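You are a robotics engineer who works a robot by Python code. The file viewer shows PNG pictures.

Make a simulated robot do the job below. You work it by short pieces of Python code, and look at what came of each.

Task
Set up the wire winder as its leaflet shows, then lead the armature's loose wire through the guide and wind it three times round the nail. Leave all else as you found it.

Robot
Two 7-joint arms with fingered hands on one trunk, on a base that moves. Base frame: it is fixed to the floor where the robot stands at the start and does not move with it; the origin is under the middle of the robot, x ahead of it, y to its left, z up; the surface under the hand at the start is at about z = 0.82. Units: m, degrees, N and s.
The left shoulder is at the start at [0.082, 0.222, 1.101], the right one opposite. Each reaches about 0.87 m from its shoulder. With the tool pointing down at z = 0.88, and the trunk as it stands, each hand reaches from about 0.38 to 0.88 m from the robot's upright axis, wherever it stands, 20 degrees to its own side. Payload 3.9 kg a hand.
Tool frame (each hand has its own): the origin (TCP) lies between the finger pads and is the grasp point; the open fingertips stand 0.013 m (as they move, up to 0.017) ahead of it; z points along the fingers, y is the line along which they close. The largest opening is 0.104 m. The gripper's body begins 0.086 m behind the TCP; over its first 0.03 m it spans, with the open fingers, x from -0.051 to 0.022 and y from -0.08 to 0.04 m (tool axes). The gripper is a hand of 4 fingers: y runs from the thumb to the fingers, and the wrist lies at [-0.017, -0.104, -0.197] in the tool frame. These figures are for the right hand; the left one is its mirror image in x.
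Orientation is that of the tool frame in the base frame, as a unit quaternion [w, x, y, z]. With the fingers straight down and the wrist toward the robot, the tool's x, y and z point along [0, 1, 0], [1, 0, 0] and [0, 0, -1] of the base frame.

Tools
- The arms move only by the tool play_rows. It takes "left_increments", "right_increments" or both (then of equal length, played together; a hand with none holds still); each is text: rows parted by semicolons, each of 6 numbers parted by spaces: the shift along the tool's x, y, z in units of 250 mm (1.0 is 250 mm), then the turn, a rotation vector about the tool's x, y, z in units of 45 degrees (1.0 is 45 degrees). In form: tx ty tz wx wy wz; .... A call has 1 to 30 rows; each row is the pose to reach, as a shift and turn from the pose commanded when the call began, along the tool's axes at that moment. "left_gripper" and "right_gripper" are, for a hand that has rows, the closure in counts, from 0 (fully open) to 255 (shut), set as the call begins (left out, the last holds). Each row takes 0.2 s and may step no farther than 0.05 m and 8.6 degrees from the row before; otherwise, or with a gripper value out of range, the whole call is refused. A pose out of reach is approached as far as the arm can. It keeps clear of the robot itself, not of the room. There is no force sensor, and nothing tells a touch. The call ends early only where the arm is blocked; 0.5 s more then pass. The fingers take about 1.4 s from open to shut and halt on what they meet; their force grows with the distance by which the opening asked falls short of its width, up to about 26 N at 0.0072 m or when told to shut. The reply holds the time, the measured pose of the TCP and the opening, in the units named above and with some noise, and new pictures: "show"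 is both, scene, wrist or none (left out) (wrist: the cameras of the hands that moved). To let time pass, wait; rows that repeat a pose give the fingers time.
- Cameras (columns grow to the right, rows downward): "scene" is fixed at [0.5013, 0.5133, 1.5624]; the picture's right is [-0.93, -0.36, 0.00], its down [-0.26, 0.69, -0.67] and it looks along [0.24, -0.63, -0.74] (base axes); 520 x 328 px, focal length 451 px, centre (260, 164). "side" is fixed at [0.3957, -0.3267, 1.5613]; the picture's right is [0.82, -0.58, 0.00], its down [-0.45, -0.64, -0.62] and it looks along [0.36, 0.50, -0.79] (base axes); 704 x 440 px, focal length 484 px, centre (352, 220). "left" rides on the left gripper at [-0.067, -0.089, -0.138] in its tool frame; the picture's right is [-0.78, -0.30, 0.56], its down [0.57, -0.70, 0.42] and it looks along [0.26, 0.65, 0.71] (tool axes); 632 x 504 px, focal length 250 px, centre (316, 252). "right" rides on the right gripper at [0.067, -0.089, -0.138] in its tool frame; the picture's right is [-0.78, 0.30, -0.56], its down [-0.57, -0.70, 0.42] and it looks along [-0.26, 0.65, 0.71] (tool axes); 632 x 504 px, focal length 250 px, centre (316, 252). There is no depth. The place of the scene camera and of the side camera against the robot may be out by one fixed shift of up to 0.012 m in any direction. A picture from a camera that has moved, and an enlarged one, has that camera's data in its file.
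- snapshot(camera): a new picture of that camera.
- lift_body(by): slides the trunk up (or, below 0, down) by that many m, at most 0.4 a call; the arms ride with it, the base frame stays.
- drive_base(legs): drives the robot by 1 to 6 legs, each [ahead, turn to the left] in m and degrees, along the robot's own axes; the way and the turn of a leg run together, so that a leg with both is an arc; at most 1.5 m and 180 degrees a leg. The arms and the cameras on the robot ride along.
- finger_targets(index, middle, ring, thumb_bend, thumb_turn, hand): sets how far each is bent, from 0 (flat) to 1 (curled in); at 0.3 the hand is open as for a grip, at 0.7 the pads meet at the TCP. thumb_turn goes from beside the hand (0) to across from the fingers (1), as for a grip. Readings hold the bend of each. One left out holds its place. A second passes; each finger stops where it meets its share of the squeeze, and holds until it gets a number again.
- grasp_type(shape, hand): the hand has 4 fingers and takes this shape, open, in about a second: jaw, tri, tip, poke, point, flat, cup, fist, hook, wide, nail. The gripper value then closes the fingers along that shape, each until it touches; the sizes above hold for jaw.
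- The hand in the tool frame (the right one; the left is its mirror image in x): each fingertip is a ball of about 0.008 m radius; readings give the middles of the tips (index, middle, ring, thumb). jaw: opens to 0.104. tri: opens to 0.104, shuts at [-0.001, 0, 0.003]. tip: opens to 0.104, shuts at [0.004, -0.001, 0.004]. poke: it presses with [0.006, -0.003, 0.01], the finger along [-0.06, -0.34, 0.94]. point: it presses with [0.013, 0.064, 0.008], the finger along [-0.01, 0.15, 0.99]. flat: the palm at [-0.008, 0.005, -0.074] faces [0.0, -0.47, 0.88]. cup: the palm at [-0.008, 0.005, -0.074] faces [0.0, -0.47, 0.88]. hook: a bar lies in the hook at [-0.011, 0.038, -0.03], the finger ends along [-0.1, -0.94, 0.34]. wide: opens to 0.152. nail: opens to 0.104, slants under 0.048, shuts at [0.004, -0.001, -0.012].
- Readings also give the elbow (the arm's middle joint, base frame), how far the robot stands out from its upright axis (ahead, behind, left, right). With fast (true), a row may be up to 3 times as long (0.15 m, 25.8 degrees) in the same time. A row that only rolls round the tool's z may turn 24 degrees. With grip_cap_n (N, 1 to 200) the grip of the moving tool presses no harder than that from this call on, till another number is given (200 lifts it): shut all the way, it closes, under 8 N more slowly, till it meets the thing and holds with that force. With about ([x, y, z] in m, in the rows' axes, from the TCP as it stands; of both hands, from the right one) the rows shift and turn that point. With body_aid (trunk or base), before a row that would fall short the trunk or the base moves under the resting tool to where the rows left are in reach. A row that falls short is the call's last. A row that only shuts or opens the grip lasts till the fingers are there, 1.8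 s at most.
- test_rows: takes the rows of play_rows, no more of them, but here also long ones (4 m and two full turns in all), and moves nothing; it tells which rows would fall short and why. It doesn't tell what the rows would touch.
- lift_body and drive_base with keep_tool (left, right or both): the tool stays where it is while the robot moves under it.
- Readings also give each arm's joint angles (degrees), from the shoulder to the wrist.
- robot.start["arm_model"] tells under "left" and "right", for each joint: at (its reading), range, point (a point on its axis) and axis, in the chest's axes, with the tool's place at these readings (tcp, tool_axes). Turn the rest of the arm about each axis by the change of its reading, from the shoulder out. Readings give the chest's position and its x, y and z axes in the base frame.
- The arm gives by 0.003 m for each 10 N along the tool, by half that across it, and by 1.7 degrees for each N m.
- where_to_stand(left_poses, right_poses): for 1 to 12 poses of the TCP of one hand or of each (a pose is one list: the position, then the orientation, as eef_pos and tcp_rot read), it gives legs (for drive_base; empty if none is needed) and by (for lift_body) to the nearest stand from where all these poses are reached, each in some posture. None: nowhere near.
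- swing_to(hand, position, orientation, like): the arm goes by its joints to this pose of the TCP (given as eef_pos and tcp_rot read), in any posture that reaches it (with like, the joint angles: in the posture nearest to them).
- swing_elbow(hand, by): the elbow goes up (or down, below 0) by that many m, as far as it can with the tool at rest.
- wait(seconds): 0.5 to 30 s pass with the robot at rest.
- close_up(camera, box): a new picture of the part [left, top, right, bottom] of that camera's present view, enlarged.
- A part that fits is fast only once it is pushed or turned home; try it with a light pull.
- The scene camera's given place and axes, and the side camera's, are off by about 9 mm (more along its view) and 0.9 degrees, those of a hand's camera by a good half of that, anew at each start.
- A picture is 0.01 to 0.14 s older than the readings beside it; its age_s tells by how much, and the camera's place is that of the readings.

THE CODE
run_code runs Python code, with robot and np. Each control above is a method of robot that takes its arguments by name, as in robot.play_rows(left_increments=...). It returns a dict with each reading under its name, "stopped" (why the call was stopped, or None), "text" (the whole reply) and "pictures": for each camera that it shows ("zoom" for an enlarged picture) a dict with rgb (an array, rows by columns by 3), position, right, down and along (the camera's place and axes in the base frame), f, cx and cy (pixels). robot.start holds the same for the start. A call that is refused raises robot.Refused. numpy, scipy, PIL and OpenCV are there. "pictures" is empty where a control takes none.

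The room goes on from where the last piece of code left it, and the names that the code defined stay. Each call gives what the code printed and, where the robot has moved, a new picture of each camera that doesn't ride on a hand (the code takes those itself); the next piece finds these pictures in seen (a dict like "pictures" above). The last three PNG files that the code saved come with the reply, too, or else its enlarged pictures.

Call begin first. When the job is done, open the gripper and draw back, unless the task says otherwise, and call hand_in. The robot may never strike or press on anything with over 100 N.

Request:
begin()

```text
The code runs in /workdir/runs/start0.
t: 0.0
left_eef_pos: [0.5388, 0.2776, 1.0465]
left_tcp_rot: [0.001, 0.707, 0.707, 0.0]
left_grip_width: 0.1038
left_shape: jaw
left_bend: [0.3, 0.3, 0.3, 0.3, 0.98]
left_fingertips: [[-0.0122, 0.0585, 0.004], [0.011, 0.0598, 0.0041], [0.0357, 0.0599, 0.0008], [-0.0003, -0.0595, 0.0005]]
left_joint angles: [37.4, 82.3, -13.7, 127.4, 72.2, -85.5, 49.7]
left_elbow: [0.1824, 0.4946, 1.0971]
right_eef_pos: [0.5485, -0.0976, 1.0242]
right_tcp_rot: [0.0, 0.707, 0.707, 0.0]
right_grip_width: 0.1038
right_shape: jaw
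right_bend: [0.3, 0.3, 0.3, 0.3, 0.98]
right_fingertips: [[0.0127, 0.0585, 0.0028], [-0.011, 0.0599, 0.0047], [-0.0348, 0.059, 0.0001], [0.0005, -0.0597, 0.001]]
right_joint angles: [69.1, 59.4, -38.6, 107.3, -117.4, 94.0, -126.8]
right_elbow: [0.3103, -0.4109, 1.1047]
trunk travel left (down, up): [-0.55, 0.39]
robot x, y, heading: [-0.0007, -0.003, -0.1]
stands out: [0.625, 0.235, 0.567, 0.486]
chest position: [0.0002, -0.0005, 1.0965]
chest axes: [[1.0, 0.0, -0.0002], [0.0, 1.0, -0.0001], [0.0002, 0.0001, 1.0]]
at 0 s; pictures: scene, side
```

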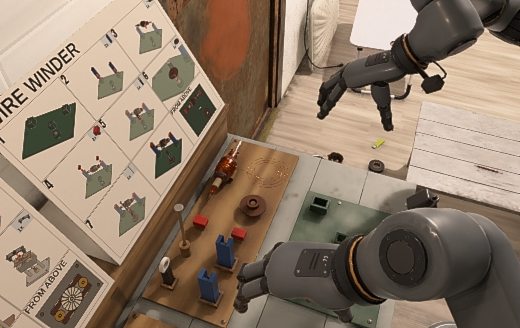

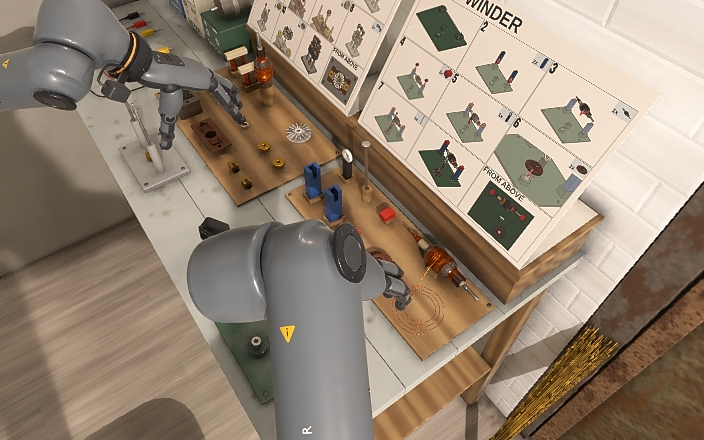

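```python
import os
from PIL import Image
print(robot.start.keys())
print(robot.start['pictures'].keys())
r=robot.close_up(camera='side',box=[360,0,660,270]); 
print(r['pictures']['zoom']['rgb'].shape)
Image.fromarray(r['pictures']['zoom']['rgb']).save('a.png')
r=robot.close_up(camera='scene',box=[0,0,240,270]); 
Image.fromarray(r['pictures']['zoom']['rgb']).save('b.png')
r=robot.snapshot(camera='right'); 
print(r.keys())
Image.fromarray(r['pictures']['right']['rgb']).save('c.png')
```

```text
dict_keys(['stopped', 'text', 't', 'left_eef_pos', 'left_tcp_rot', 'left_grip_width', 'left_shape', 'left_bend', 'left_fingertips', 'left_joint angles', 'left_elbow', 'right_eef_pos', 'right_tcp_rot', 'right_grip_width', 'right_shape', 'right_bend', 'right_fingertips', 'right_joint angles', 'right_elbow', 'trunk travel left (down, up)', 'robot x, y, heading', 'stands out', 'chest position', 'chest axes', 'pictures', 'arm_model'])
dict_keys(['scene', 'right', 'left', 'side'])
(440, 704, 3)
dict_keys(['stopped', 'text', 'taken', 'pictures'])
at 0 s; pictures: a.png, b.png, c.png
```

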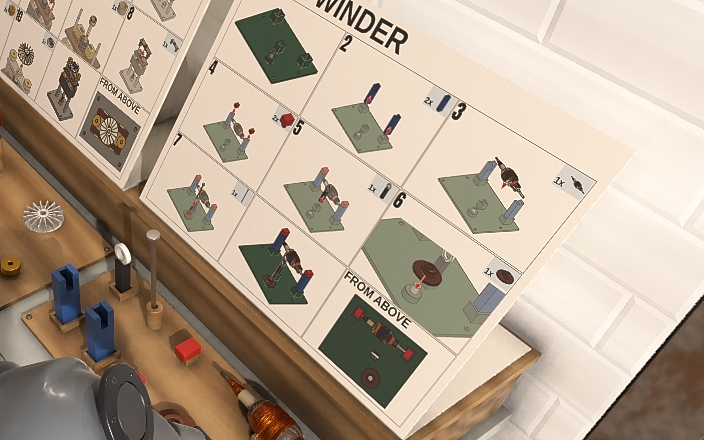

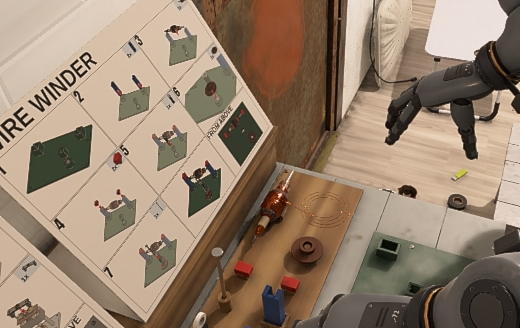

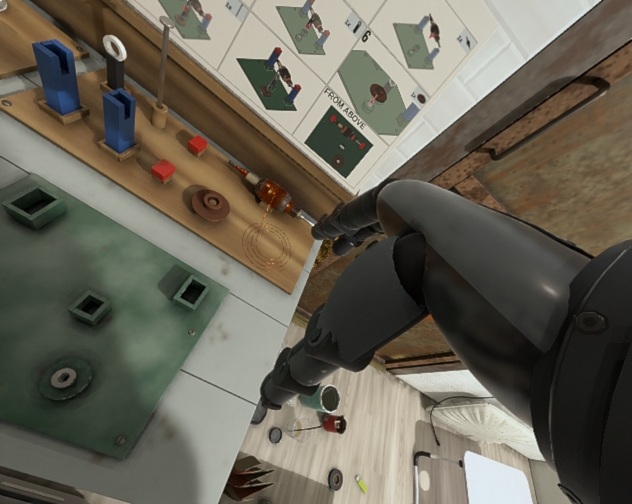

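```python
def cu(cam,cx,cy,w,name=None):
    W,H={'side':(704,440),'scene':(520,328),'left':(632,504),'right':(632,504)}[cam]
    h=w*H/W
    l=min(max(0,cx-w/2),W-w); t=min(max(0,cy-h/2),H-h)
    r=robot.close_up(camera=cam,box=[l,t,l+w,t+h])
    p=r['pictures']['zoom']
    if name: Image.fromarray(p['rgb']).save(name)
    return p
def mosaic(ps,name,cols=2):
    ims=[p['rgb'] if isinstance(p,dict) else p for p in ps]
    h=max(i.shape[0] for i in ims); w=max(i.shape[1] for i in ims)
    rows=(len(ims)+cols-1)//cols
    M=np.zeros((rows*h,cols*w,3),np.uint8)
    for k,i in enumerate(ims):
        M[(k//cols)*h:(k//cols)*h+i.shape[0],(k%cols)*w:(k%cols)*w+i.shape[1]]=i
    Image.fromarray(M).save(name)
mosaic([cu('side',440,35,117),cu('side',500,70,117),cu('side',585,115,130),cu('side',425,80,117)],'a.png')
mosaic([cu('side',475,122,117),cu('side',540,165,130),cu('side',400,125,117),cu('side',440,165,117)],'b.png')
mosaic([cu('side',500,212,130),cu('side',440,280,150),cu('side',350,180,150),cu('side',250,360,150)],'c.png')
```

```text
at 0 s; pictures: a.png, b.png, c.png
```

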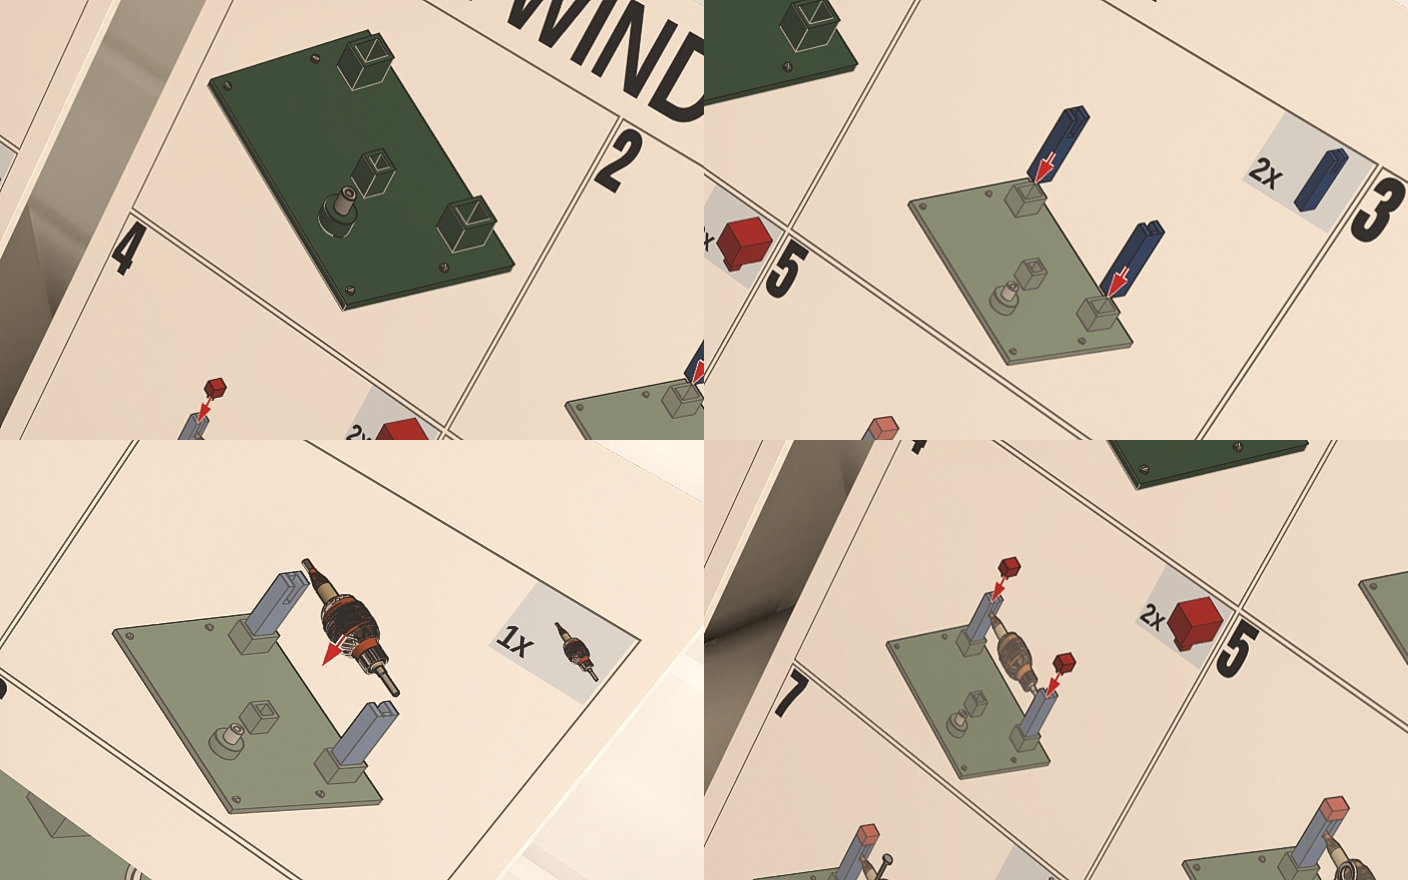

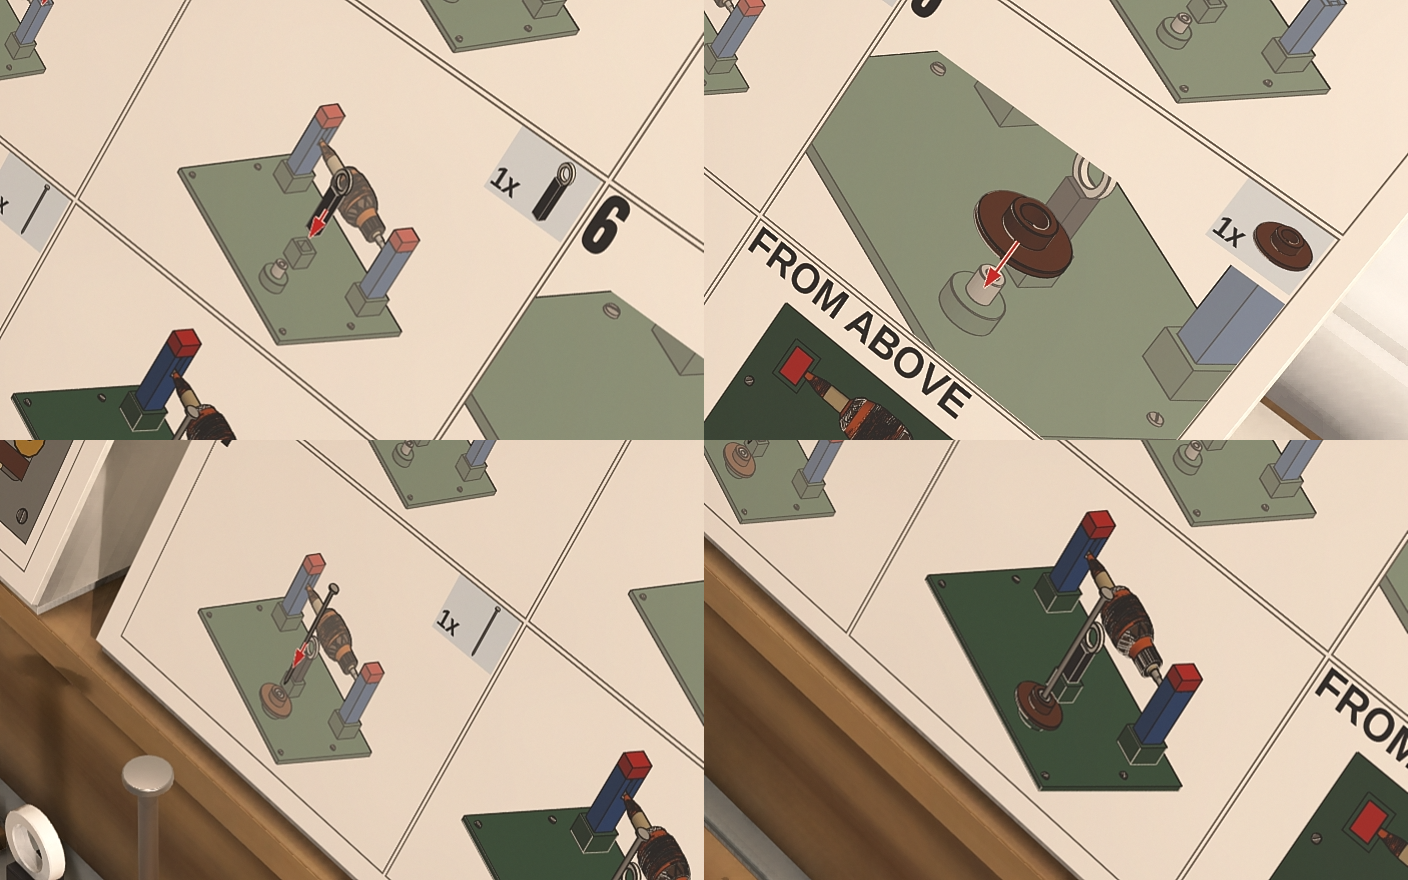

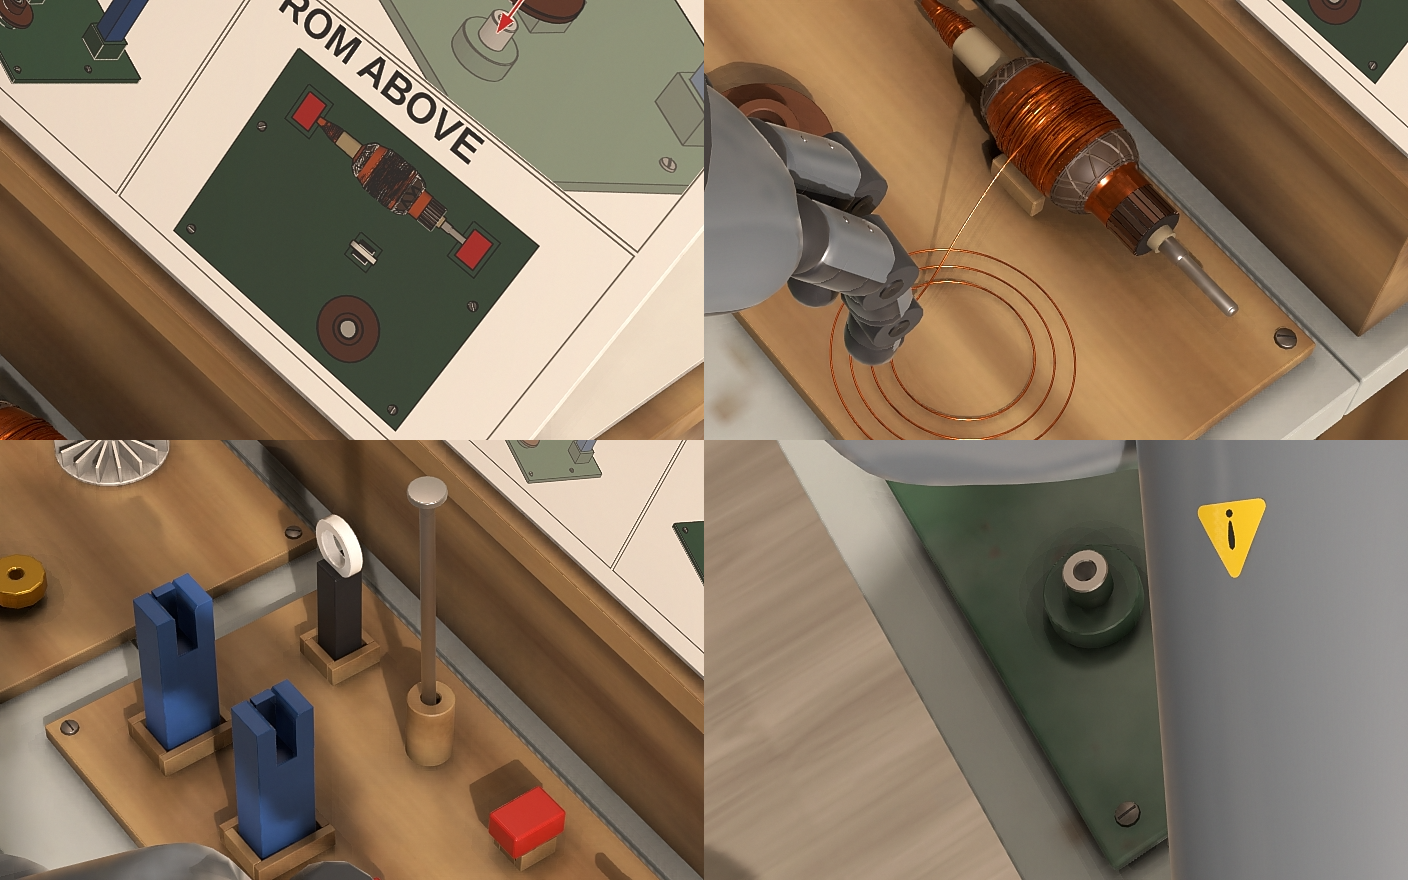

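```python
from scipy.spatial.transform import Rotation as Rot
import cv2, time
np.set_printoptions(precision=4,suppress=True,linewidth=150)
def q2R(q): return Rot.from_quat([q[1],q[2],q[3],q[0]]).as_matrix()
def R2q(R):
    q=Rot.from_matrix(R).as_quat(); return [float(q[3]),float(q[0]),float(q[1]),float(q[2])]
def ray(p,u,v):
    d=np.array(p['along'])+np.array(p['right'])*(u-p['cx'])/p['f']+np.array(p['down'])*(v-p['cy'])/p['f']
    return np.array(p['position'],float),d/np.linalg.norm(d)
def onz(p,u,v,z):
    o,d=ray(p,u,v); return o+d*(z-o[2])/d[2]
def proj(p,X):
    d=np.array(X,float)-np.array(p['position']); a=d@np.array(p['along'])
    return np.stack([p['cx']+p['f']*(d@np.array(p['right']))/a,p['cy']+p['f']*(d@np.array(p['down']))/a],-1)
def tri(obs):
    A=np.zeros((3,3));b=np.zeros(3)
    for p,u,v in obs:
        o,d=ray(p,u,v); M=np.eye(3)-np.outer(d,d); A+=M;b+=M@o
    X=np.linalg.solve(A,b)
    return X,[float(np.round(np.linalg.norm(np.cross(X-ray(p,u,v)[0],ray(p,u,v)[1])),4)) for p,u,v in obs]
S=robot.start['pictures']
for k in S: print(k,{a:b for a,b in S[k].items() if a!='rgb'})
print(robot.start['arm_model'])
print(tri([(S['scene'],178,208),(S['side'],366,144),(S['right'],167,21)]))
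print(tri([(S['scene'],200,221),(S['side'],388,214),(S['right'],198,143)]))
print(tri([(S['scene'],319,201),(S['right'],193,291)]))
print(tri([(S['side'],256,341),(S['right'],63,377)]))
Image.fromarray(S['left']['rgb']).save('a.png')
```

```text
scene {'position': array([0.5013, 0.5133, 1.5624]), 'right': array([-0.9343, -0.3565,  0.    ]), 'down': array([-0.2649,  0.6943, -0.6691]), 'along': array([ 0.2386, -0.6252, -0.7431]), 'f': 450.6, 'cx': 260.0, 'cy': 164.0, 'age_s': 0.045}
right {'position': array([ 0.4588, -0.0312,  1.1622]), 'right': array([ 0.2978, -0.7757,  0.5566]), 'down': array([-0.7002, -0.5736, -0.425 ]), 'along': array([ 0.6488, -0.2632, -0.7139]), 'f': 249.8, 'cx': 316.0, 'cy': 252.0, 'age_s': 0.042}
left {'position': array([0.45  , 0.2099, 1.1839]), 'right': array([-0.2973, -0.7766, -0.5554]), 'down': array([-0.7015,  0.5723, -0.4248]), 'along': array([ 0.6477,  0.2633, -0.7149]), 'f': 249.8, 'cx': 316.0, 'cy': 252.0, 'age_s': 0.04}
side {'position': array([ 0.3957, -0.3267,  1.5613]), 'right': array([ 0.8168, -0.5769,  0.    ]), 'down': array([-0.4535, -0.6421, -0.6181]), 'along': array([ 0.3566,  0.5049, -0.7861]), 'f': 484.3, 'cx': 352.0, 'cy': 220.0, 'age_s': 0.032}
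{'left': {'at': [37.41, 82.32, -13.74, 127.38, 72.25, -85.52, 49.68], 'range': [[-66.0, 170.0], [-23.0, 147.0], [-147.0, 147.0], [2.0, 144.0], [-164.0, 164.0], [-115.0, 115.0], [-172.0, 172.0]], 'point': [[0.0698, 0.1535, 0.0001], [0.0823, 0.2217, 0.0041], [0.1045, 0.3055, -0.0003], [0.1831, 0.4944, 0.0005], [0.2667, 0.4303, 0.0415], [0.4345, 0.2939, 0.1452], [0.4675, 0.2939, 0.1013]], 'axis': [[0.0001, -0.9553, -0.2956], [0.7942, -0.1796, 0.5806], [-0.2555, -0.9655, 0.0509], [0.347, -0.1407, -0.9272], [-0.5619, 0.7604, -0.3257], [-0.6093, -0.6468, -0.4587], [-0.6016, 0.0002, 0.7988]], 'slides': [False, False, False, False, False, False, False], 'tcp': [0.5388, 0.2771, -0.0514], 'tool_axes': [[0.0004, 1.0, 0.0], [1.0, -0.0004, -0.0002], [-0.0002, 0.0, -1.0]]}, 'right': {'at': [69.08, 59.41, -38.62, 107.29, -117.39, 93.98, -126.77], 'range': [[-66.0, 170.0], [-23.0, 147.0], [-147.0, 147.0], [2.0, 144.0], [-164.0, 164.0], [-115.0, 115.0], [-172.0, 172.0]], 'point': [[0.0698, -0.1536, 0.0001], [0.089, -0.2192, 0.0127], [0.149, -0.2817, 0.008], [0.309, -0.4092, 0.0096], [0.382, -0.3371, 0.057], [0.4434, -0.115, 0.1235], [0.4765, -0.115, 0.0795]], 'axis': [[-0.0001, -0.9554, 0.2955], [-0.3568, -0.276, -0.8925], [0.6917, -0.7201, -0.0539], [-0.2678, -0.3251, 0.907], [0.4348, 0.7993, 0.4149], [-0.6402, 0.5984, -0.4818], [0.6016, 0.0006, -0.7988]], 'slides': [False, False, False, False, False, False, False], 'tcp': [0.5478, -0.0981, -0.0731], 'tool_axes': [[-0.0005, 1.0, 0.0003], [1.0, 0.0005, -0.0002], [-0.0002, 0.0003, -1.0]]}}
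(array([0.7708, 0.1661, 0.9855]), [0.0044, 0.0021, 0.0063])
(array([0.7775, 0.1007, 0.858 ]), [0.0049, 0.0025, 0.0065])
(array([ 0.5783, -0.0247,  0.8596]), [0.0066, 0.0066])
(array([0.4575, 0.0174, 0.8555]), [0.0007, 0.0007])
at 0 s; pictures: a.png
```

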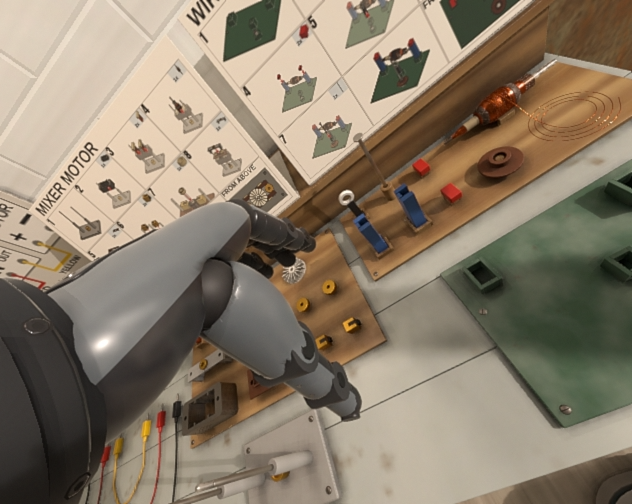

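```python
R0=np.array([[0,1,0],[1,0,0],[0,0,-1.]]).T
last={'r':robot.start}
cmd={h:(np.array(robot.start[h+'_eef_pos']),R0.copy()) for h in ('left','right')}
def meas(h,r=None):
    r=r or last['r']; return np.array(r[h+'_eef_pos']),q2R(r[h+'_tcp_rot'])
def Rz(a): return Rot.from_euler('z',a,degrees=True).as_matrix()
def Ry(a): return Rot.from_euler('y',a,degrees=True).as_matrix()
def Rx(a): return Rot.from_euler('x',a,degrees=True).as_matrix()
def ang(Ra,Rb): return np.degrees(Rot.from_matrix(Ra.T@Rb).magnitude())
def interp(p0,Ra,p1,Rb,step=0.03,astep=6,nmin=1):
    n=max(nmin,int(np.ceil(np.linalg.norm(p1-p0)/step-1e-9)),int(np.ceil(ang(Ra,Rb)/astep-1e-9)))
    rv=Rot.from_matrix(Ra.T@Rb).as_rotvec()
    return [(p0+(p1-p0)*k/n,Ra@Rot.from_rotvec(rv*k/n).as_matrix()) for k in range(1,n+1)]
def rows_txt(h,poses):
    p0,Ra=cmd[h]; out=[]
    for p,R in poses:
        t=Ra.T@(p-p0)/0.25; w=Rot.from_matrix(Ra.T@R).as_rotvec()/(np.pi/4)
        out.append(' '.join('%.5f'%x for x in list(t)+list(w)))
    return '; '.join(out)
def report(h,r=None):
    p,R=meas(h,r); r=r or last['r']
    print(h,'pos',p,'err mm',np.round((p-cmd[h][0])*1000,1),'aerr %.2f'%ang(R,cmd[h][1]),'w',r[h+'_grip_width'],'t',r['t'],'stop',r['stopped'])
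def play(paths,grip=None,quiet=False,**kw):
    # paths: {hand:[(p,R),...]}
    n=max(len(v) for v in paths.values())
    paths={h:list(v)+[v[-1]]*(n-len(v)) for h,v in paths.items()}
    for s in range(0,n,30):
        a=dict(kw)
        for h,v in paths.items():
            a[h+'_increments']=rows_txt(h,v[s:s+30])
            if grip and h in grip and s==0: a[h+'_gripper']=int(grip[h])
        r=robot.play_rows(**a); last['r']=r
        if r['stopped']:
            print('STOPPED:',r['stopped']); 
            for h in paths: cmd[h]=meas(h,r)
            print(r['text'][:600]); break
        for h,v in paths.items(): cmd[h]=(np.array(v[s:s+30][-1][0],float),v[s:s+30][-1][1])
    if not quiet:
        for h in paths: report(h)
    return r
def path(h,wps,step=0.03,astep=6):
    p,R=cmd[h]; out=[]
    for w in wps:
        p1=np.array(w[0],float) if w[0] is not None else p; R1=w[1] if w[1] is not None else R
        out+=interp(p,R,p1,R1,step,astep); p,R=p1,R1
    return out
def mv(h,p=None,R=None,step=0.03,astep=6,g=None,**kw):
    return play({h:path(h,[(p,R)],step,astep)},grip=None if g is None else {h:g},**kw)
def rel(h,d,step=0.01,**kw): return mv(h,cmd[h][0]+np.array(d,float),None,step,**kw)
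def test(h,wps):
    r=robot.test_rows(**{h+'_increments':rows_txt(h,[(np.array(p,float),R) for p,R in wps])}); print(r['text']); return r
def snap(cam,name=None):
    p=robot.snapshot(camera=cam)['pictures'][cam]
    if name: Image.fromarray(p['rgb']).save(name)
    return p
r=play({'left':path('left',[([0.50,0.36,1.10],None)]),'right':path('right',[([0.50,-0.25,1.10],None)])})
print(r['text'])
```

```text
left pos [0.5002 0.3582 1.1013] err mm [ 0.2 -1.8  1.3] aerr 0.11 w 0.1039 t 2.5 stop None
right pos [ 0.4998 -0.2519  1.101 ] err mm [-0.2 -1.9  1. ] aerr 0.00 w 0.1037 t 2.5 stop None
t: 2.5
left_eef_pos: [0.5002, 0.3582, 1.1013]
left_tcp_rot: [0.001, 0.707, 0.707, 0.0]
left_grip_width: 0.1039
left_shape: jaw
left_bend: [0.3, 0.3, 0.3, 0.3, 0.98]
left_fingertips: [[-0.0122, 0.0585, 0.004], [0.011, 0.0598, 0.0041], [0.0357, 0.0599, 0.0008], [-0.0003, -0.0595, 0.0005]]
left_joint angles: [18.4, 87.9, 15.9, 122.8, 84.3, -89.6, 37.1]
left_elbow: [0.1328, 0.5079, 1.1021]
right_eef_pos: [0.4998, -0.2519, 1.101]
right_tcp_rot: [0.0, 0.707, 0.707, 0.0]
right_grip_width: 0.1037
right_shape: jaw
right_bend: [0.3, 0.3, 0.3, 0.3, 0.98]
right_fingertips: [[0.0127, 0.0585, 0.0028], [-0.011, 0.0599, 0.0047], [-0.0352, 0.0593, -0.0003], [0.0005, -0.0597, 0.001]]
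right_joint angles: [54.1, 89.8, -18.3, 109.9, -93.9, 88.3, -144.8]
right_elbow: [0.1814, -0.4916, 1.1493]
left joints allow a turn about the tool's z of: [110.0, -60.0]
right joints allow a turn about the tool's z of: [150.0, -20.0]
trunk travel left (down, up): [-0.55, 0.39]
robot x, y, heading: [-0.0007, -0.003, -0.1]
stands out: [0.578, 0.235, 0.578, 0.559]
chest position: [-0.0007, 0.0006, 1.0936]
chest axes: [[1.0, 0.0001, -0.0003], [-0.0001, 1.0, 0.0], [0.0003, 0.0, 1.0]]
at 2 s; pictures: scene, side
```

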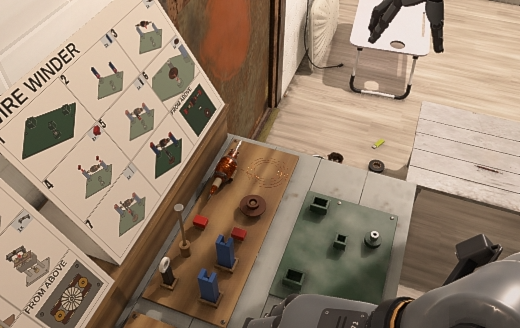

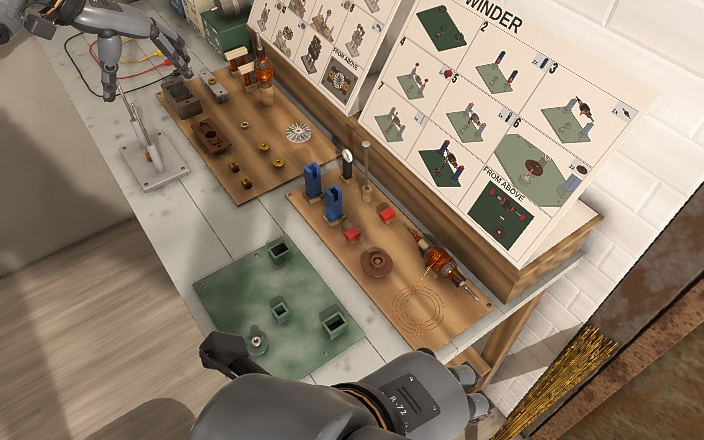

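```python
mosaic([cu('side',280,300,230),cu('side',420,295,170),cu('side',340,185,150),cu('side',375,240,117)],'a.png')
mosaic([cu('scene',340,250,170),cu('scene',250,175,130),cu('scene',200,265,130),cu('scene',228,220,90)],'b.png')
mosaic([snap('left'),snap('right')],'c.png')
```

```text
at 2 s; pictures: a.png, b.png, c.png
```

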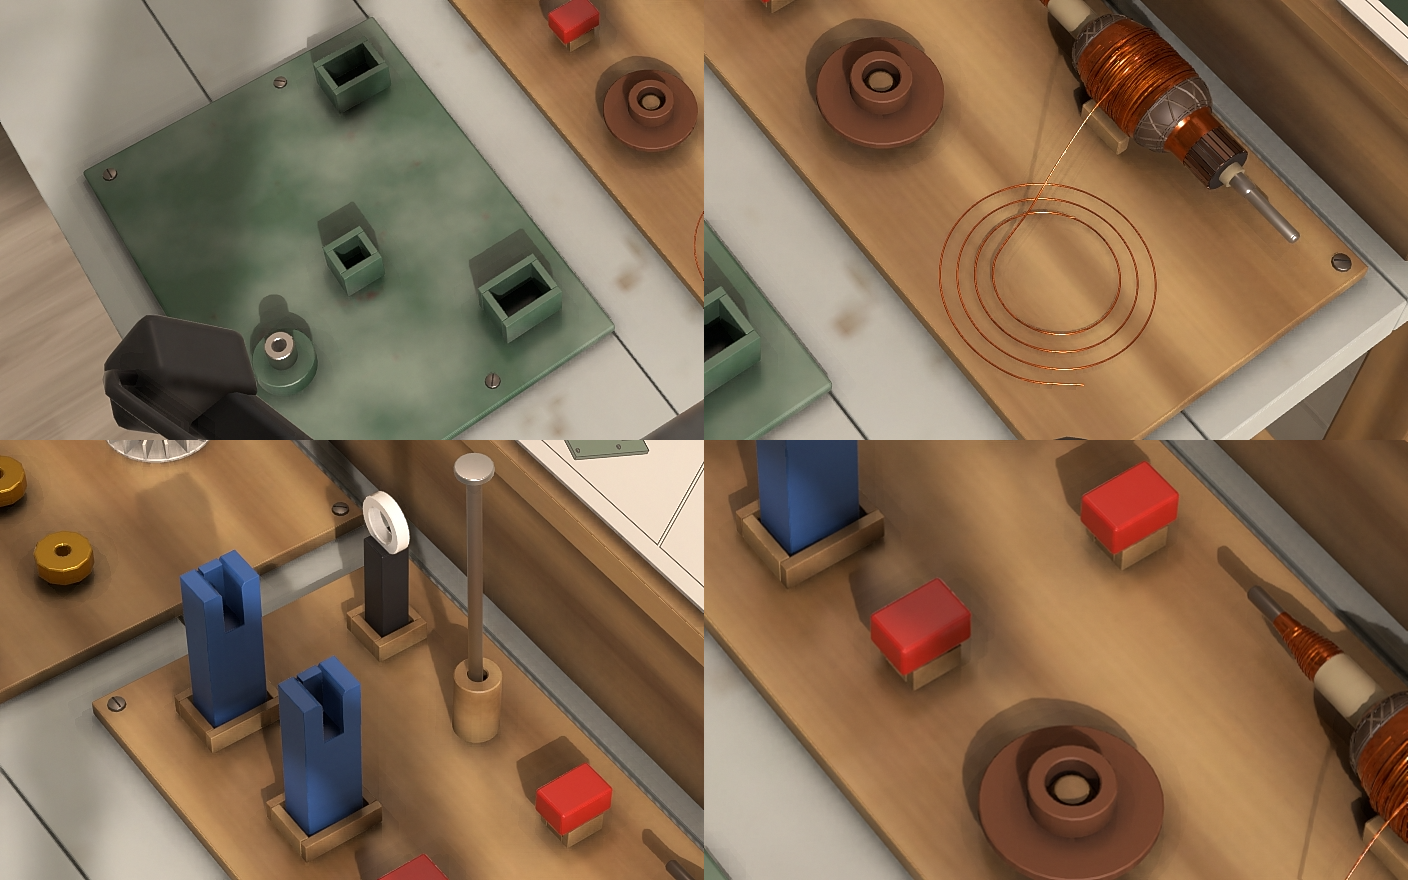

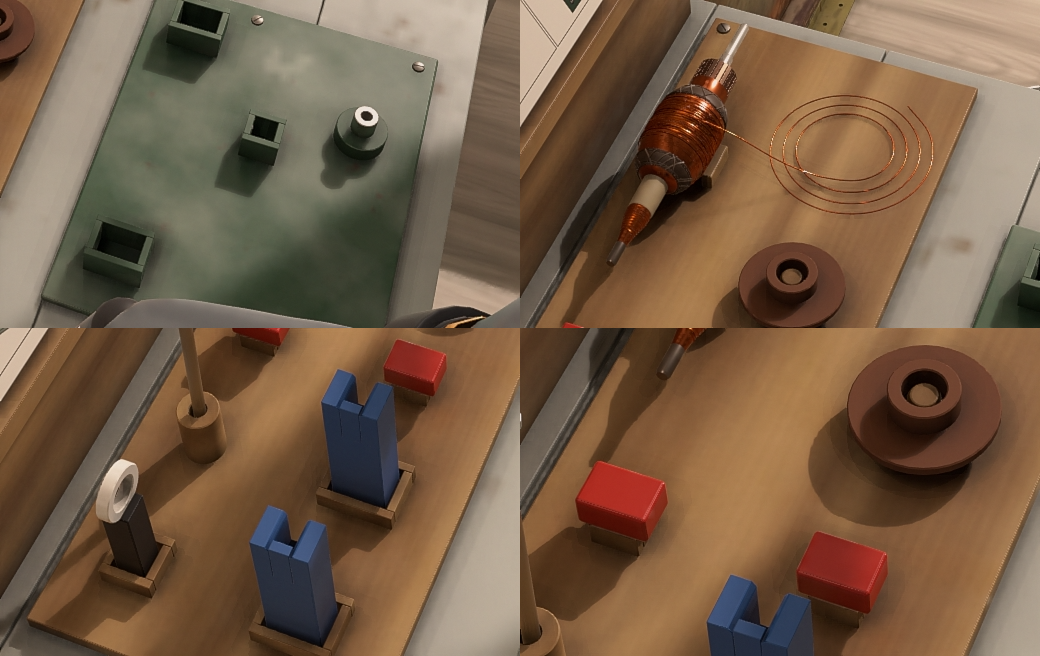

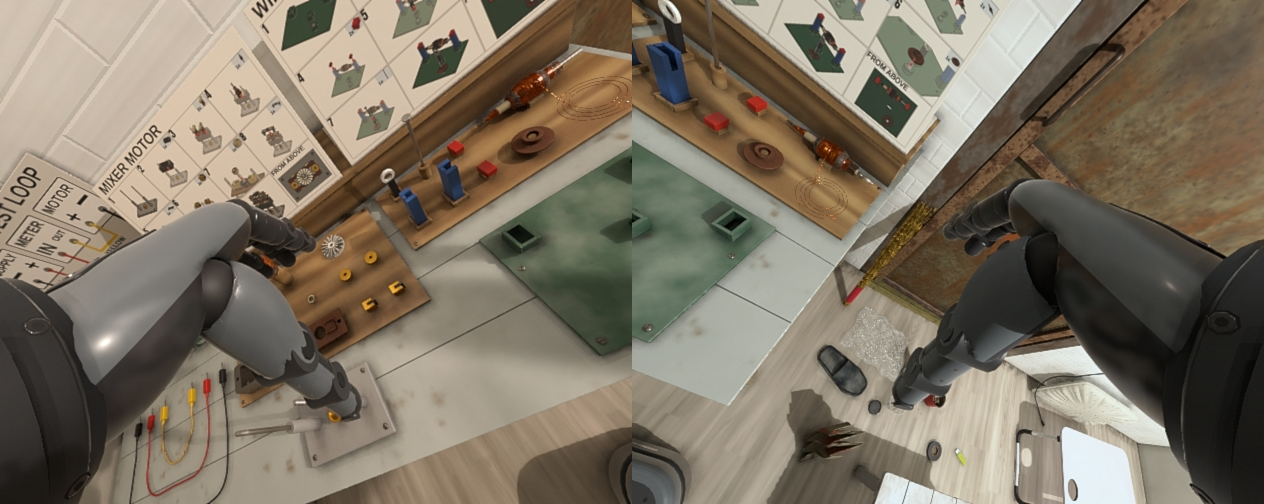

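```python
for i in range(5):
    r=robot.wait(seconds=0.5); print(r['left_eef_pos'],r['left_tcp_rot'],r['right_eef_pos'],r['right_tcp_rot'],r['robot x, y, heading'])
for i in range(4):
    p=snap('right'); print(p['position'],p['along'],p['right'])
sc=snap('scene'); sd=snap('side'); lf=snap('left')
print(onz(sd,155,165,0.83), tri([(sd,121,88),(lf,237,433)]))
print(r['text'])
```

```text
[0.5, 0.3581, 1.1009] [0.001, 0.707, 0.707, 0.0] [0.4996, -0.2518, 1.1007] [0.0, 0.707, 0.707, 0.0] [-0.0007, -0.003, -0.1]
[0.5, 0.358, 1.1009] [0.001, 0.707, 0.707, 0.0] [0.4996, -0.2517, 1.1007] [0.0, 0.707, 0.707, 0.0] [-0.0007, -0.003, -0.1]
[0.5, 0.358, 1.1009] [0.001, 0.707, 0.707, 0.0] [0.4996, -0.2517, 1.1007] [0.0, 0.707, 0.707, 0.0] [-0.0007, -0.003, -0.1]
[0.5, 0.3581, 1.1009] [0.001, 0.707, 0.707, 0.0] [0.4996, -0.2517, 1.1007] [0.0, 0.707, 0.707, 0.0] [-0.0007, -0.003, -0.1]
[0.5, 0.3581, 1.1009] [0.001, 0.707, 0.707, 0.0] [0.4996, -0.2517, 1.1007] [0.0, 0.707, 0.707, 0.0] [-0.0007, -0.003, -0.1]
[ 0.4108 -0.1842  1.2378] [ 0.6481 -0.2649 -0.714 ] [ 0.2964 -0.7759  0.5569]
[ 0.4108 -0.1842  1.2378] [ 0.6481 -0.2649 -0.714 ] [ 0.2964 -0.7759  0.5569]
[ 0.4108 -0.1842  1.2378] [ 0.6481 -0.2649 -0.714 ] [ 0.2964 -0.7759  0.5569]
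[ 0.4108 -0.1842  1.2378] [ 0.6481 -0.2649 -0.714 ] [ 0.2964 -0.7759  0.5569]
[0.4732 0.5033 0.83  ] (array([0.4819, 0.5733, 0.9799]), [0.001, 0.001])
t: 5.0
left_eef_pos: [0.5, 0.3581, 1.1009]
left_tcp_rot: [0.001, 0.707, 0.707, 0.0]
left_grip_width: 0.1039
left_shape: jaw
left_bend: [0.3, 0.3, 0.3, 0.3, 0.98]
left_fingertips: [[-0.0122, 0.0585, 0.004], [0.011, 0.0598, 0.0041], [0.0357, 0.0599, 0.0008], [-0.0003, -0.0595, 0.0005]]
left_joint angles: [18.3, 87.9, 15.9, 122.9, 84.3, -89.5, 37.1]
left_elbow: [0.1316, 0.506, 1.1023]
right_eef_pos: [0.4996, -0.2517, 1.1007]
right_tcp_rot: [0.0, 0.707, 0.707, 0.0]
right_grip_width: 0.1037
right_shape: jaw
right_bend: [0.3, 0.3, 0.3, 0.3, 0.98]
right_fingertips: [[0.0127, 0.0585, 0.0028], [-0.011, 0.0599, 0.0047], [-0.0352, 0.0593, -0.0003], [0.0005, -0.0597, 0.001]]
right_joint angles: [54.0, 89.8, -18.3, 109.9, -93.9, 88.3, -144.8]
right_elbow: [0.1814, -0.4916, 1.1493]
trunk travel left (down, up): [-0.546, 0.394]
robot x, y, heading: [-0.0007, -0.003, -0.1]
stands out: [0.578, 0.235, 0.578, 0.559]
chest position: [-0.0009, 0.0006, 1.0937]
chest axes: [[1.0, 0.0, -0.0001], [0.0, 1.0, 0.0], [0.0001, 0.0, 1.0]]
at 5 s; pictures: scene, side
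```

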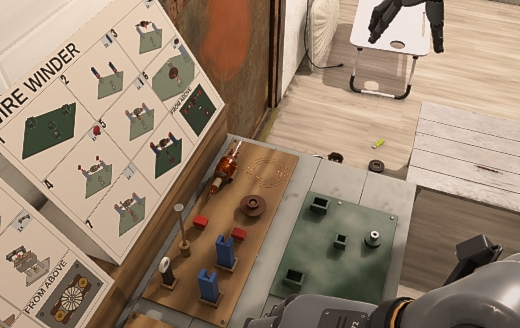

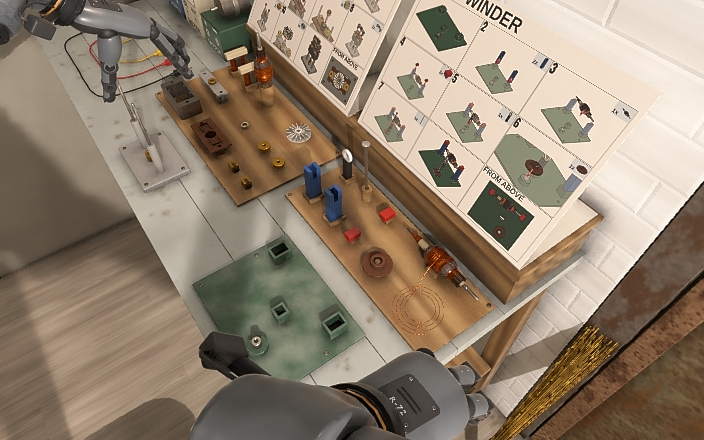

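```python
def O(yaw=0,pitch=0,roll=0):
    # yaw about base z, pitch>0: fingers lean forward (away from wrist), roll about the forward axis
    return Rz(yaw)@Rx(roll)@Ry(-pitch)@R0
cal=[]
def grab(h):
    r=robot.wait(seconds=0.5); last['r']=r
    p=snap(h); p['hand']=h; p['tcp']=meas(h,r); p['tips']=r[h+'_fingertips']; p['cmd']=cmd[h]; cal.append(p); return p
ps=[([0.52,-0.10,1.05],O(10)),([0.52,0.0,1.0],O(0)),([0.55,0.08,1.03],O(-25)),([0.48,0.05,1.05],O(0,-20)),([0.58,-0.05,1.02],O(20,-20)),([0.55,-0.12,1.0],O(40,0)),([0.50,-0.02,1.0],O(10,15,15)),([0.60,0.03,1.06],O(-10,-10,-15))]
test('right',ps)
```

```text
right hand would fall short: row 6 (row 6: joint 7 at its end (1 is at the shoulder); short by 0.008 m and 3.0 degrees; another posture of the arm reaches the last pose; with body_aid the robot looks for a place from which the rows are in reach)
right fingertips at the last pose, as now bent (base frame): [[0.658, 0.028, 1.044], [0.654, 0.005, 1.049], [0.651, -0.017, 1.059], [0.541, 0.042, 1.069]]
at 5 s; pictures: scene, side
```

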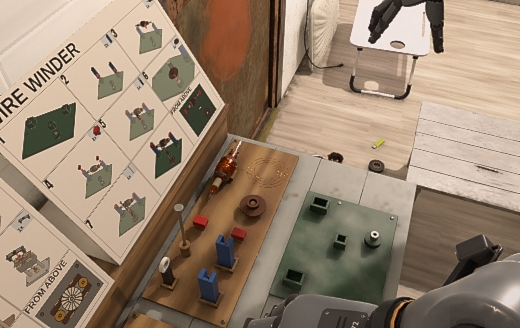

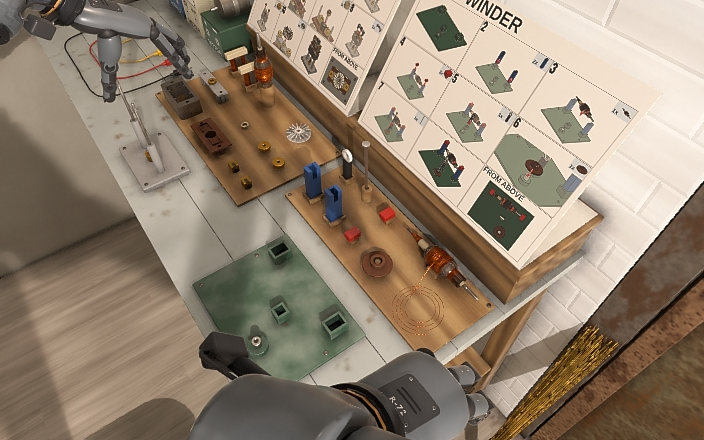

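```python
ps[5]=([0.55,-0.12,1.0],O(28,0))
grab('right')
for p,R in ps:
    r=mv('right',p,R,step=0.04,astep=8)
    grab('right')
mv('right',[0.50,-0.25,1.10],O(0),step=0.04,astep=8)
mosaic([c for c in cal],'a.png',3)
```

```text
right pos [ 0.5212 -0.1003  1.0501] err mm [ 1.2 -0.3  0.1] aerr 0.36 w 0.1037 t 7.4 stop None
right pos [0.5218 0.0008 1.0011] err mm [1.8 0.8 1.1] aerr 0.30 w 0.1037 t 9.1 stop None
right pos [0.5478 0.0819 1.0302] err mm [-2.2  1.9  0.2] aerr 0.19 w 0.1037 t 11.1 stop None
right pos [0.4797 0.0475 1.0495] err mm [-0.3 -2.5 -0.5] aerr 0.12 w 0.1037 t 12.9 stop None
right pos [ 0.5808 -0.051   1.0193] err mm [ 0.8 -1.  -0.7] aerr 0.11 w 0.1037 t 14.7 stop None
right pos [ 0.5484 -0.1224  1.0017] err mm [-1.6 -2.4  1.7] aerr 0.30 w 0.1037 t 16.3 stop None
right pos [ 0.4985 -0.0193  0.9997] err mm [-1.5  0.7 -0.3] aerr 0.24 w 0.1037 t 18.1 stop None
right pos [0.5994 0.0284 1.0613] err mm [-0.6 -1.6  1.3] aerr 0.20 w 0.1037 t 20.4 stop None
right pos [ 0.497  -0.2486  1.1008] err mm [-3.   1.4  0.8] aerr 0.23 w 0.1037 t 23.0 stop None
at 23 s; pictures: scene, side, a.png
```

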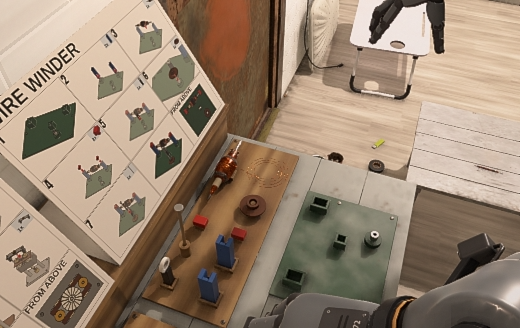

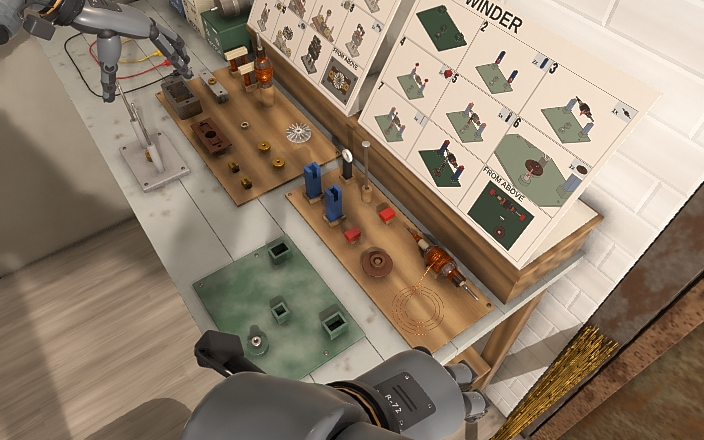

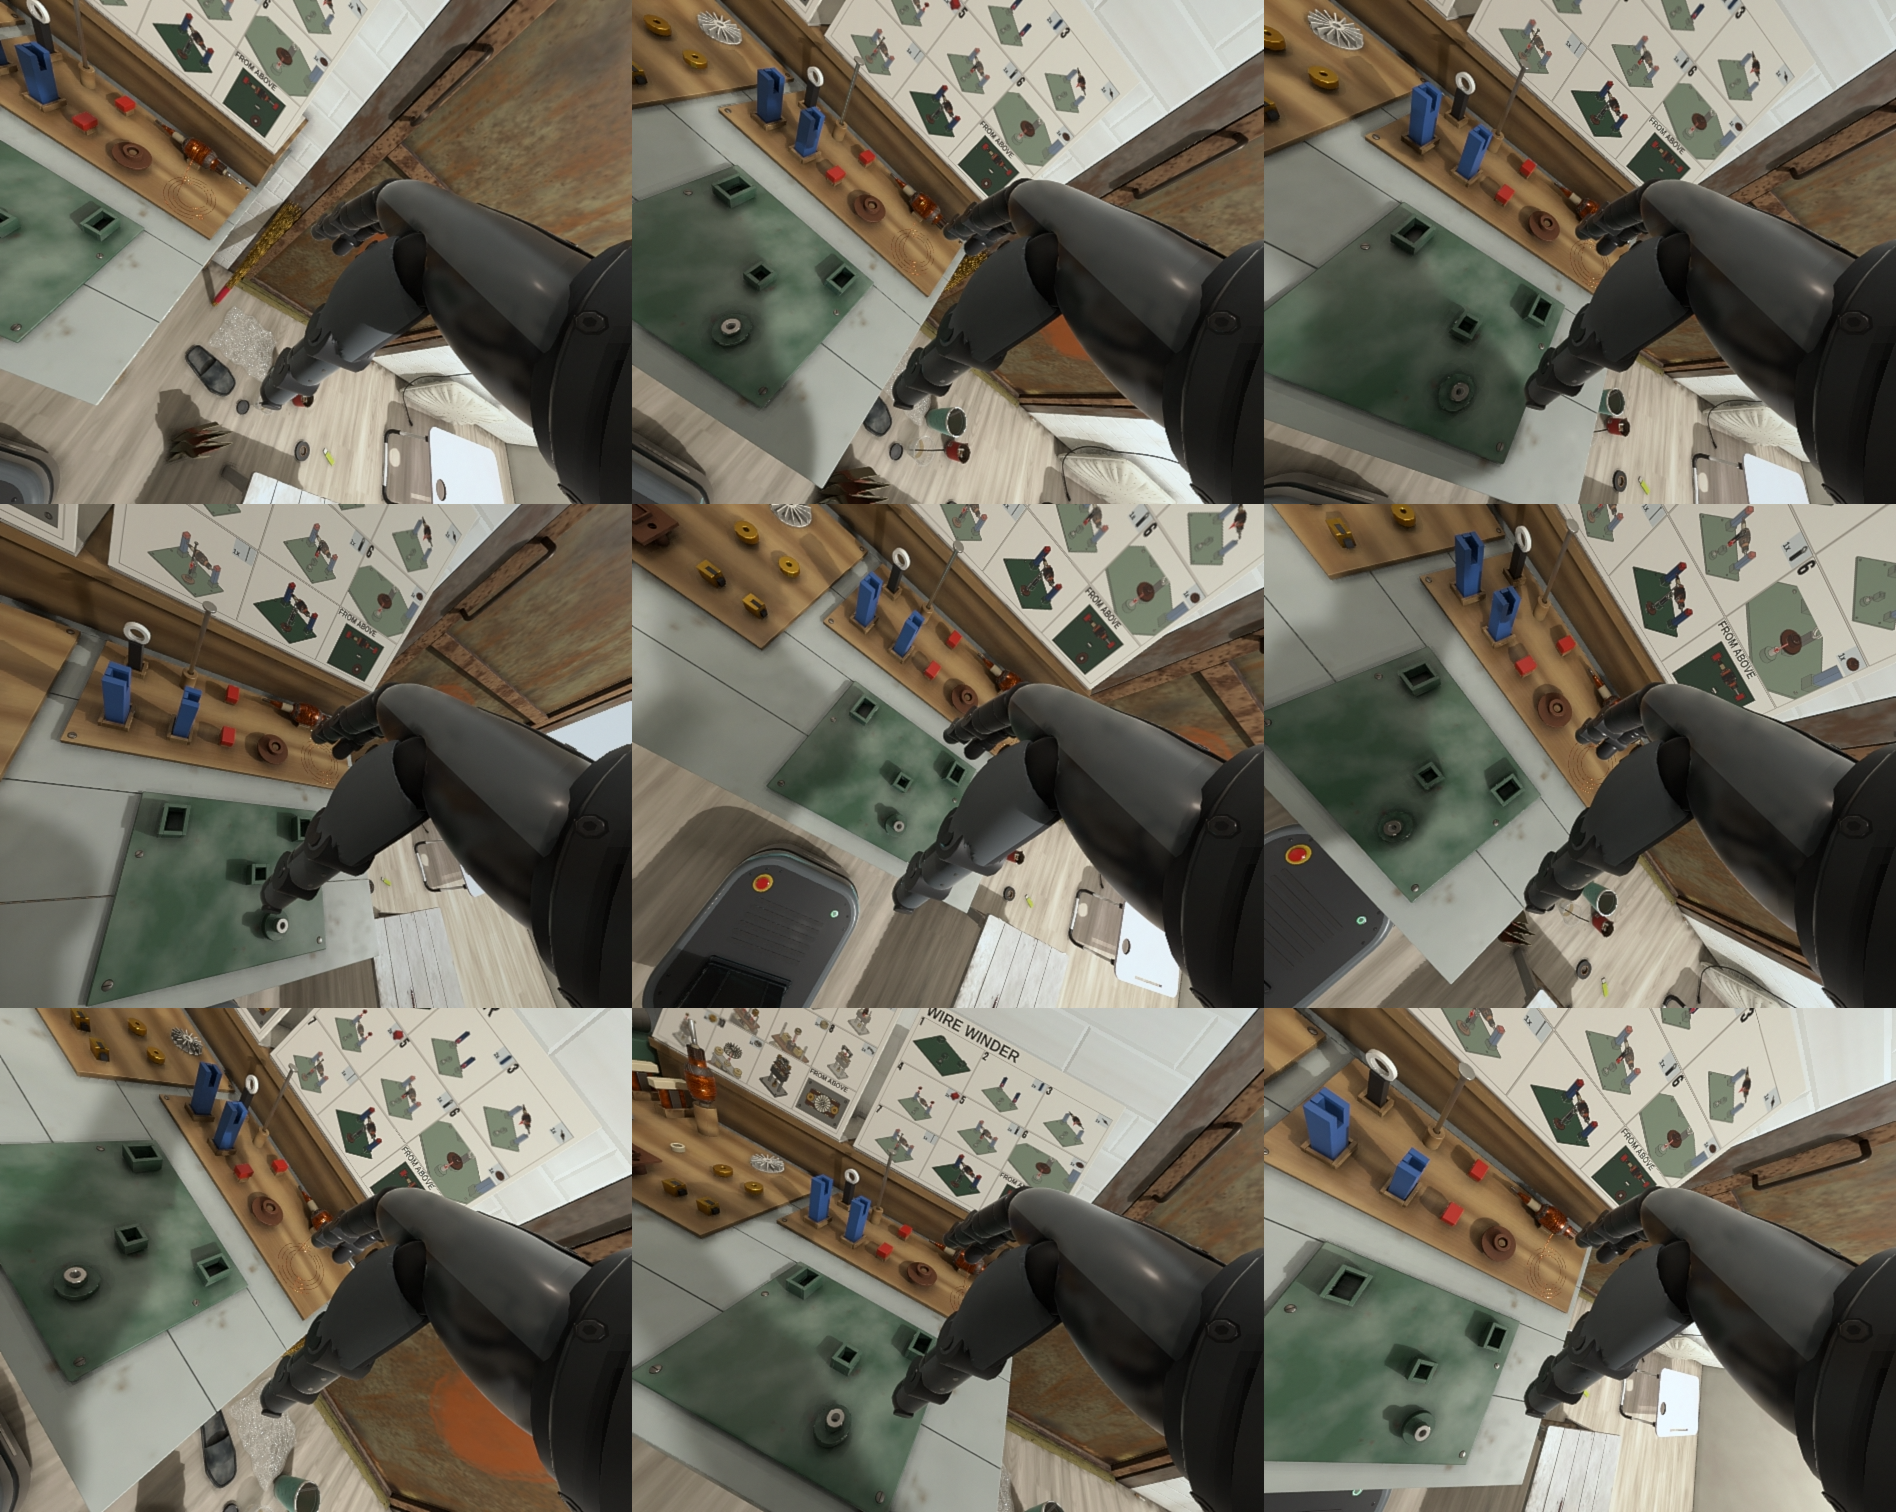

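```python
for c in cal: print(np.round((c['tcp'][0]-c['cmd'][0])*1000,1), round(ang(c['tcp'][1],c['cmd'][1]),2), c['tcp'][1].T@(c['position']-c['tcp'][0]))
n0=len(cal)
psl=[([0.52,0.28,1.05],O(-10)),([0.52,0.16,1.0],O(0)),([0.55,0.10,1.03],O(25)),([0.48,0.12,1.05],O(0,-20)),([0.58,0.20,1.03],O(-20,-20)),([0.55,0.26,1.02],O(-28,0)),([0.50,0.18,1.0],O(-10,15,-15)),([0.60,0.12,1.06],O(10,-10,15))]
test('left',psl)
```

```text
[-0.4 -1.7  0.7] 0.0 [ 0.0675 -0.0888 -0.1371]
[ 1.3 -0.1  0.1] 0.36 [ 0.0667 -0.0911 -0.1366]
[2.1 0.9 1.1] 0.34 [ 0.0681 -0.0906 -0.1359]
[-2.   1.9  0.1] 0.25 [ 0.0671 -0.0887 -0.1387]
[ 0.  -2.2 -0.8] 0.12 [ 0.0684 -0.0896 -0.1392]
[ 0.8 -1.1 -0.9] 0.16 [ 0.0682 -0.0882 -0.1387]
[-1.1 -2.6  0.5] 0.22 [ 0.0677 -0.0894 -0.1375]
[-1.3  0.9 -0.4] 0.24 [ 0.0643 -0.0881 -0.1376]
[-0.2 -1.5  1.2] 0.21 [ 0.068  -0.0892 -0.1367]
left hand would fall short: row 8 (row 8: joint 2 at its end (1 is at the shoulder); short by 0.041 m and 13.0 degrees; another posture of the arm reaches the last pose; with body_aid the robot looks for a place from which the rows are in reach)
left fingertips at the last pose, as now bent (base frame): [[0.658, 0.121, 1.043], [0.655, 0.144, 1.048], [0.652, 0.166, 1.058], [0.542, 0.107, 1.068]]
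at 23 s; pictures: scene, side
```

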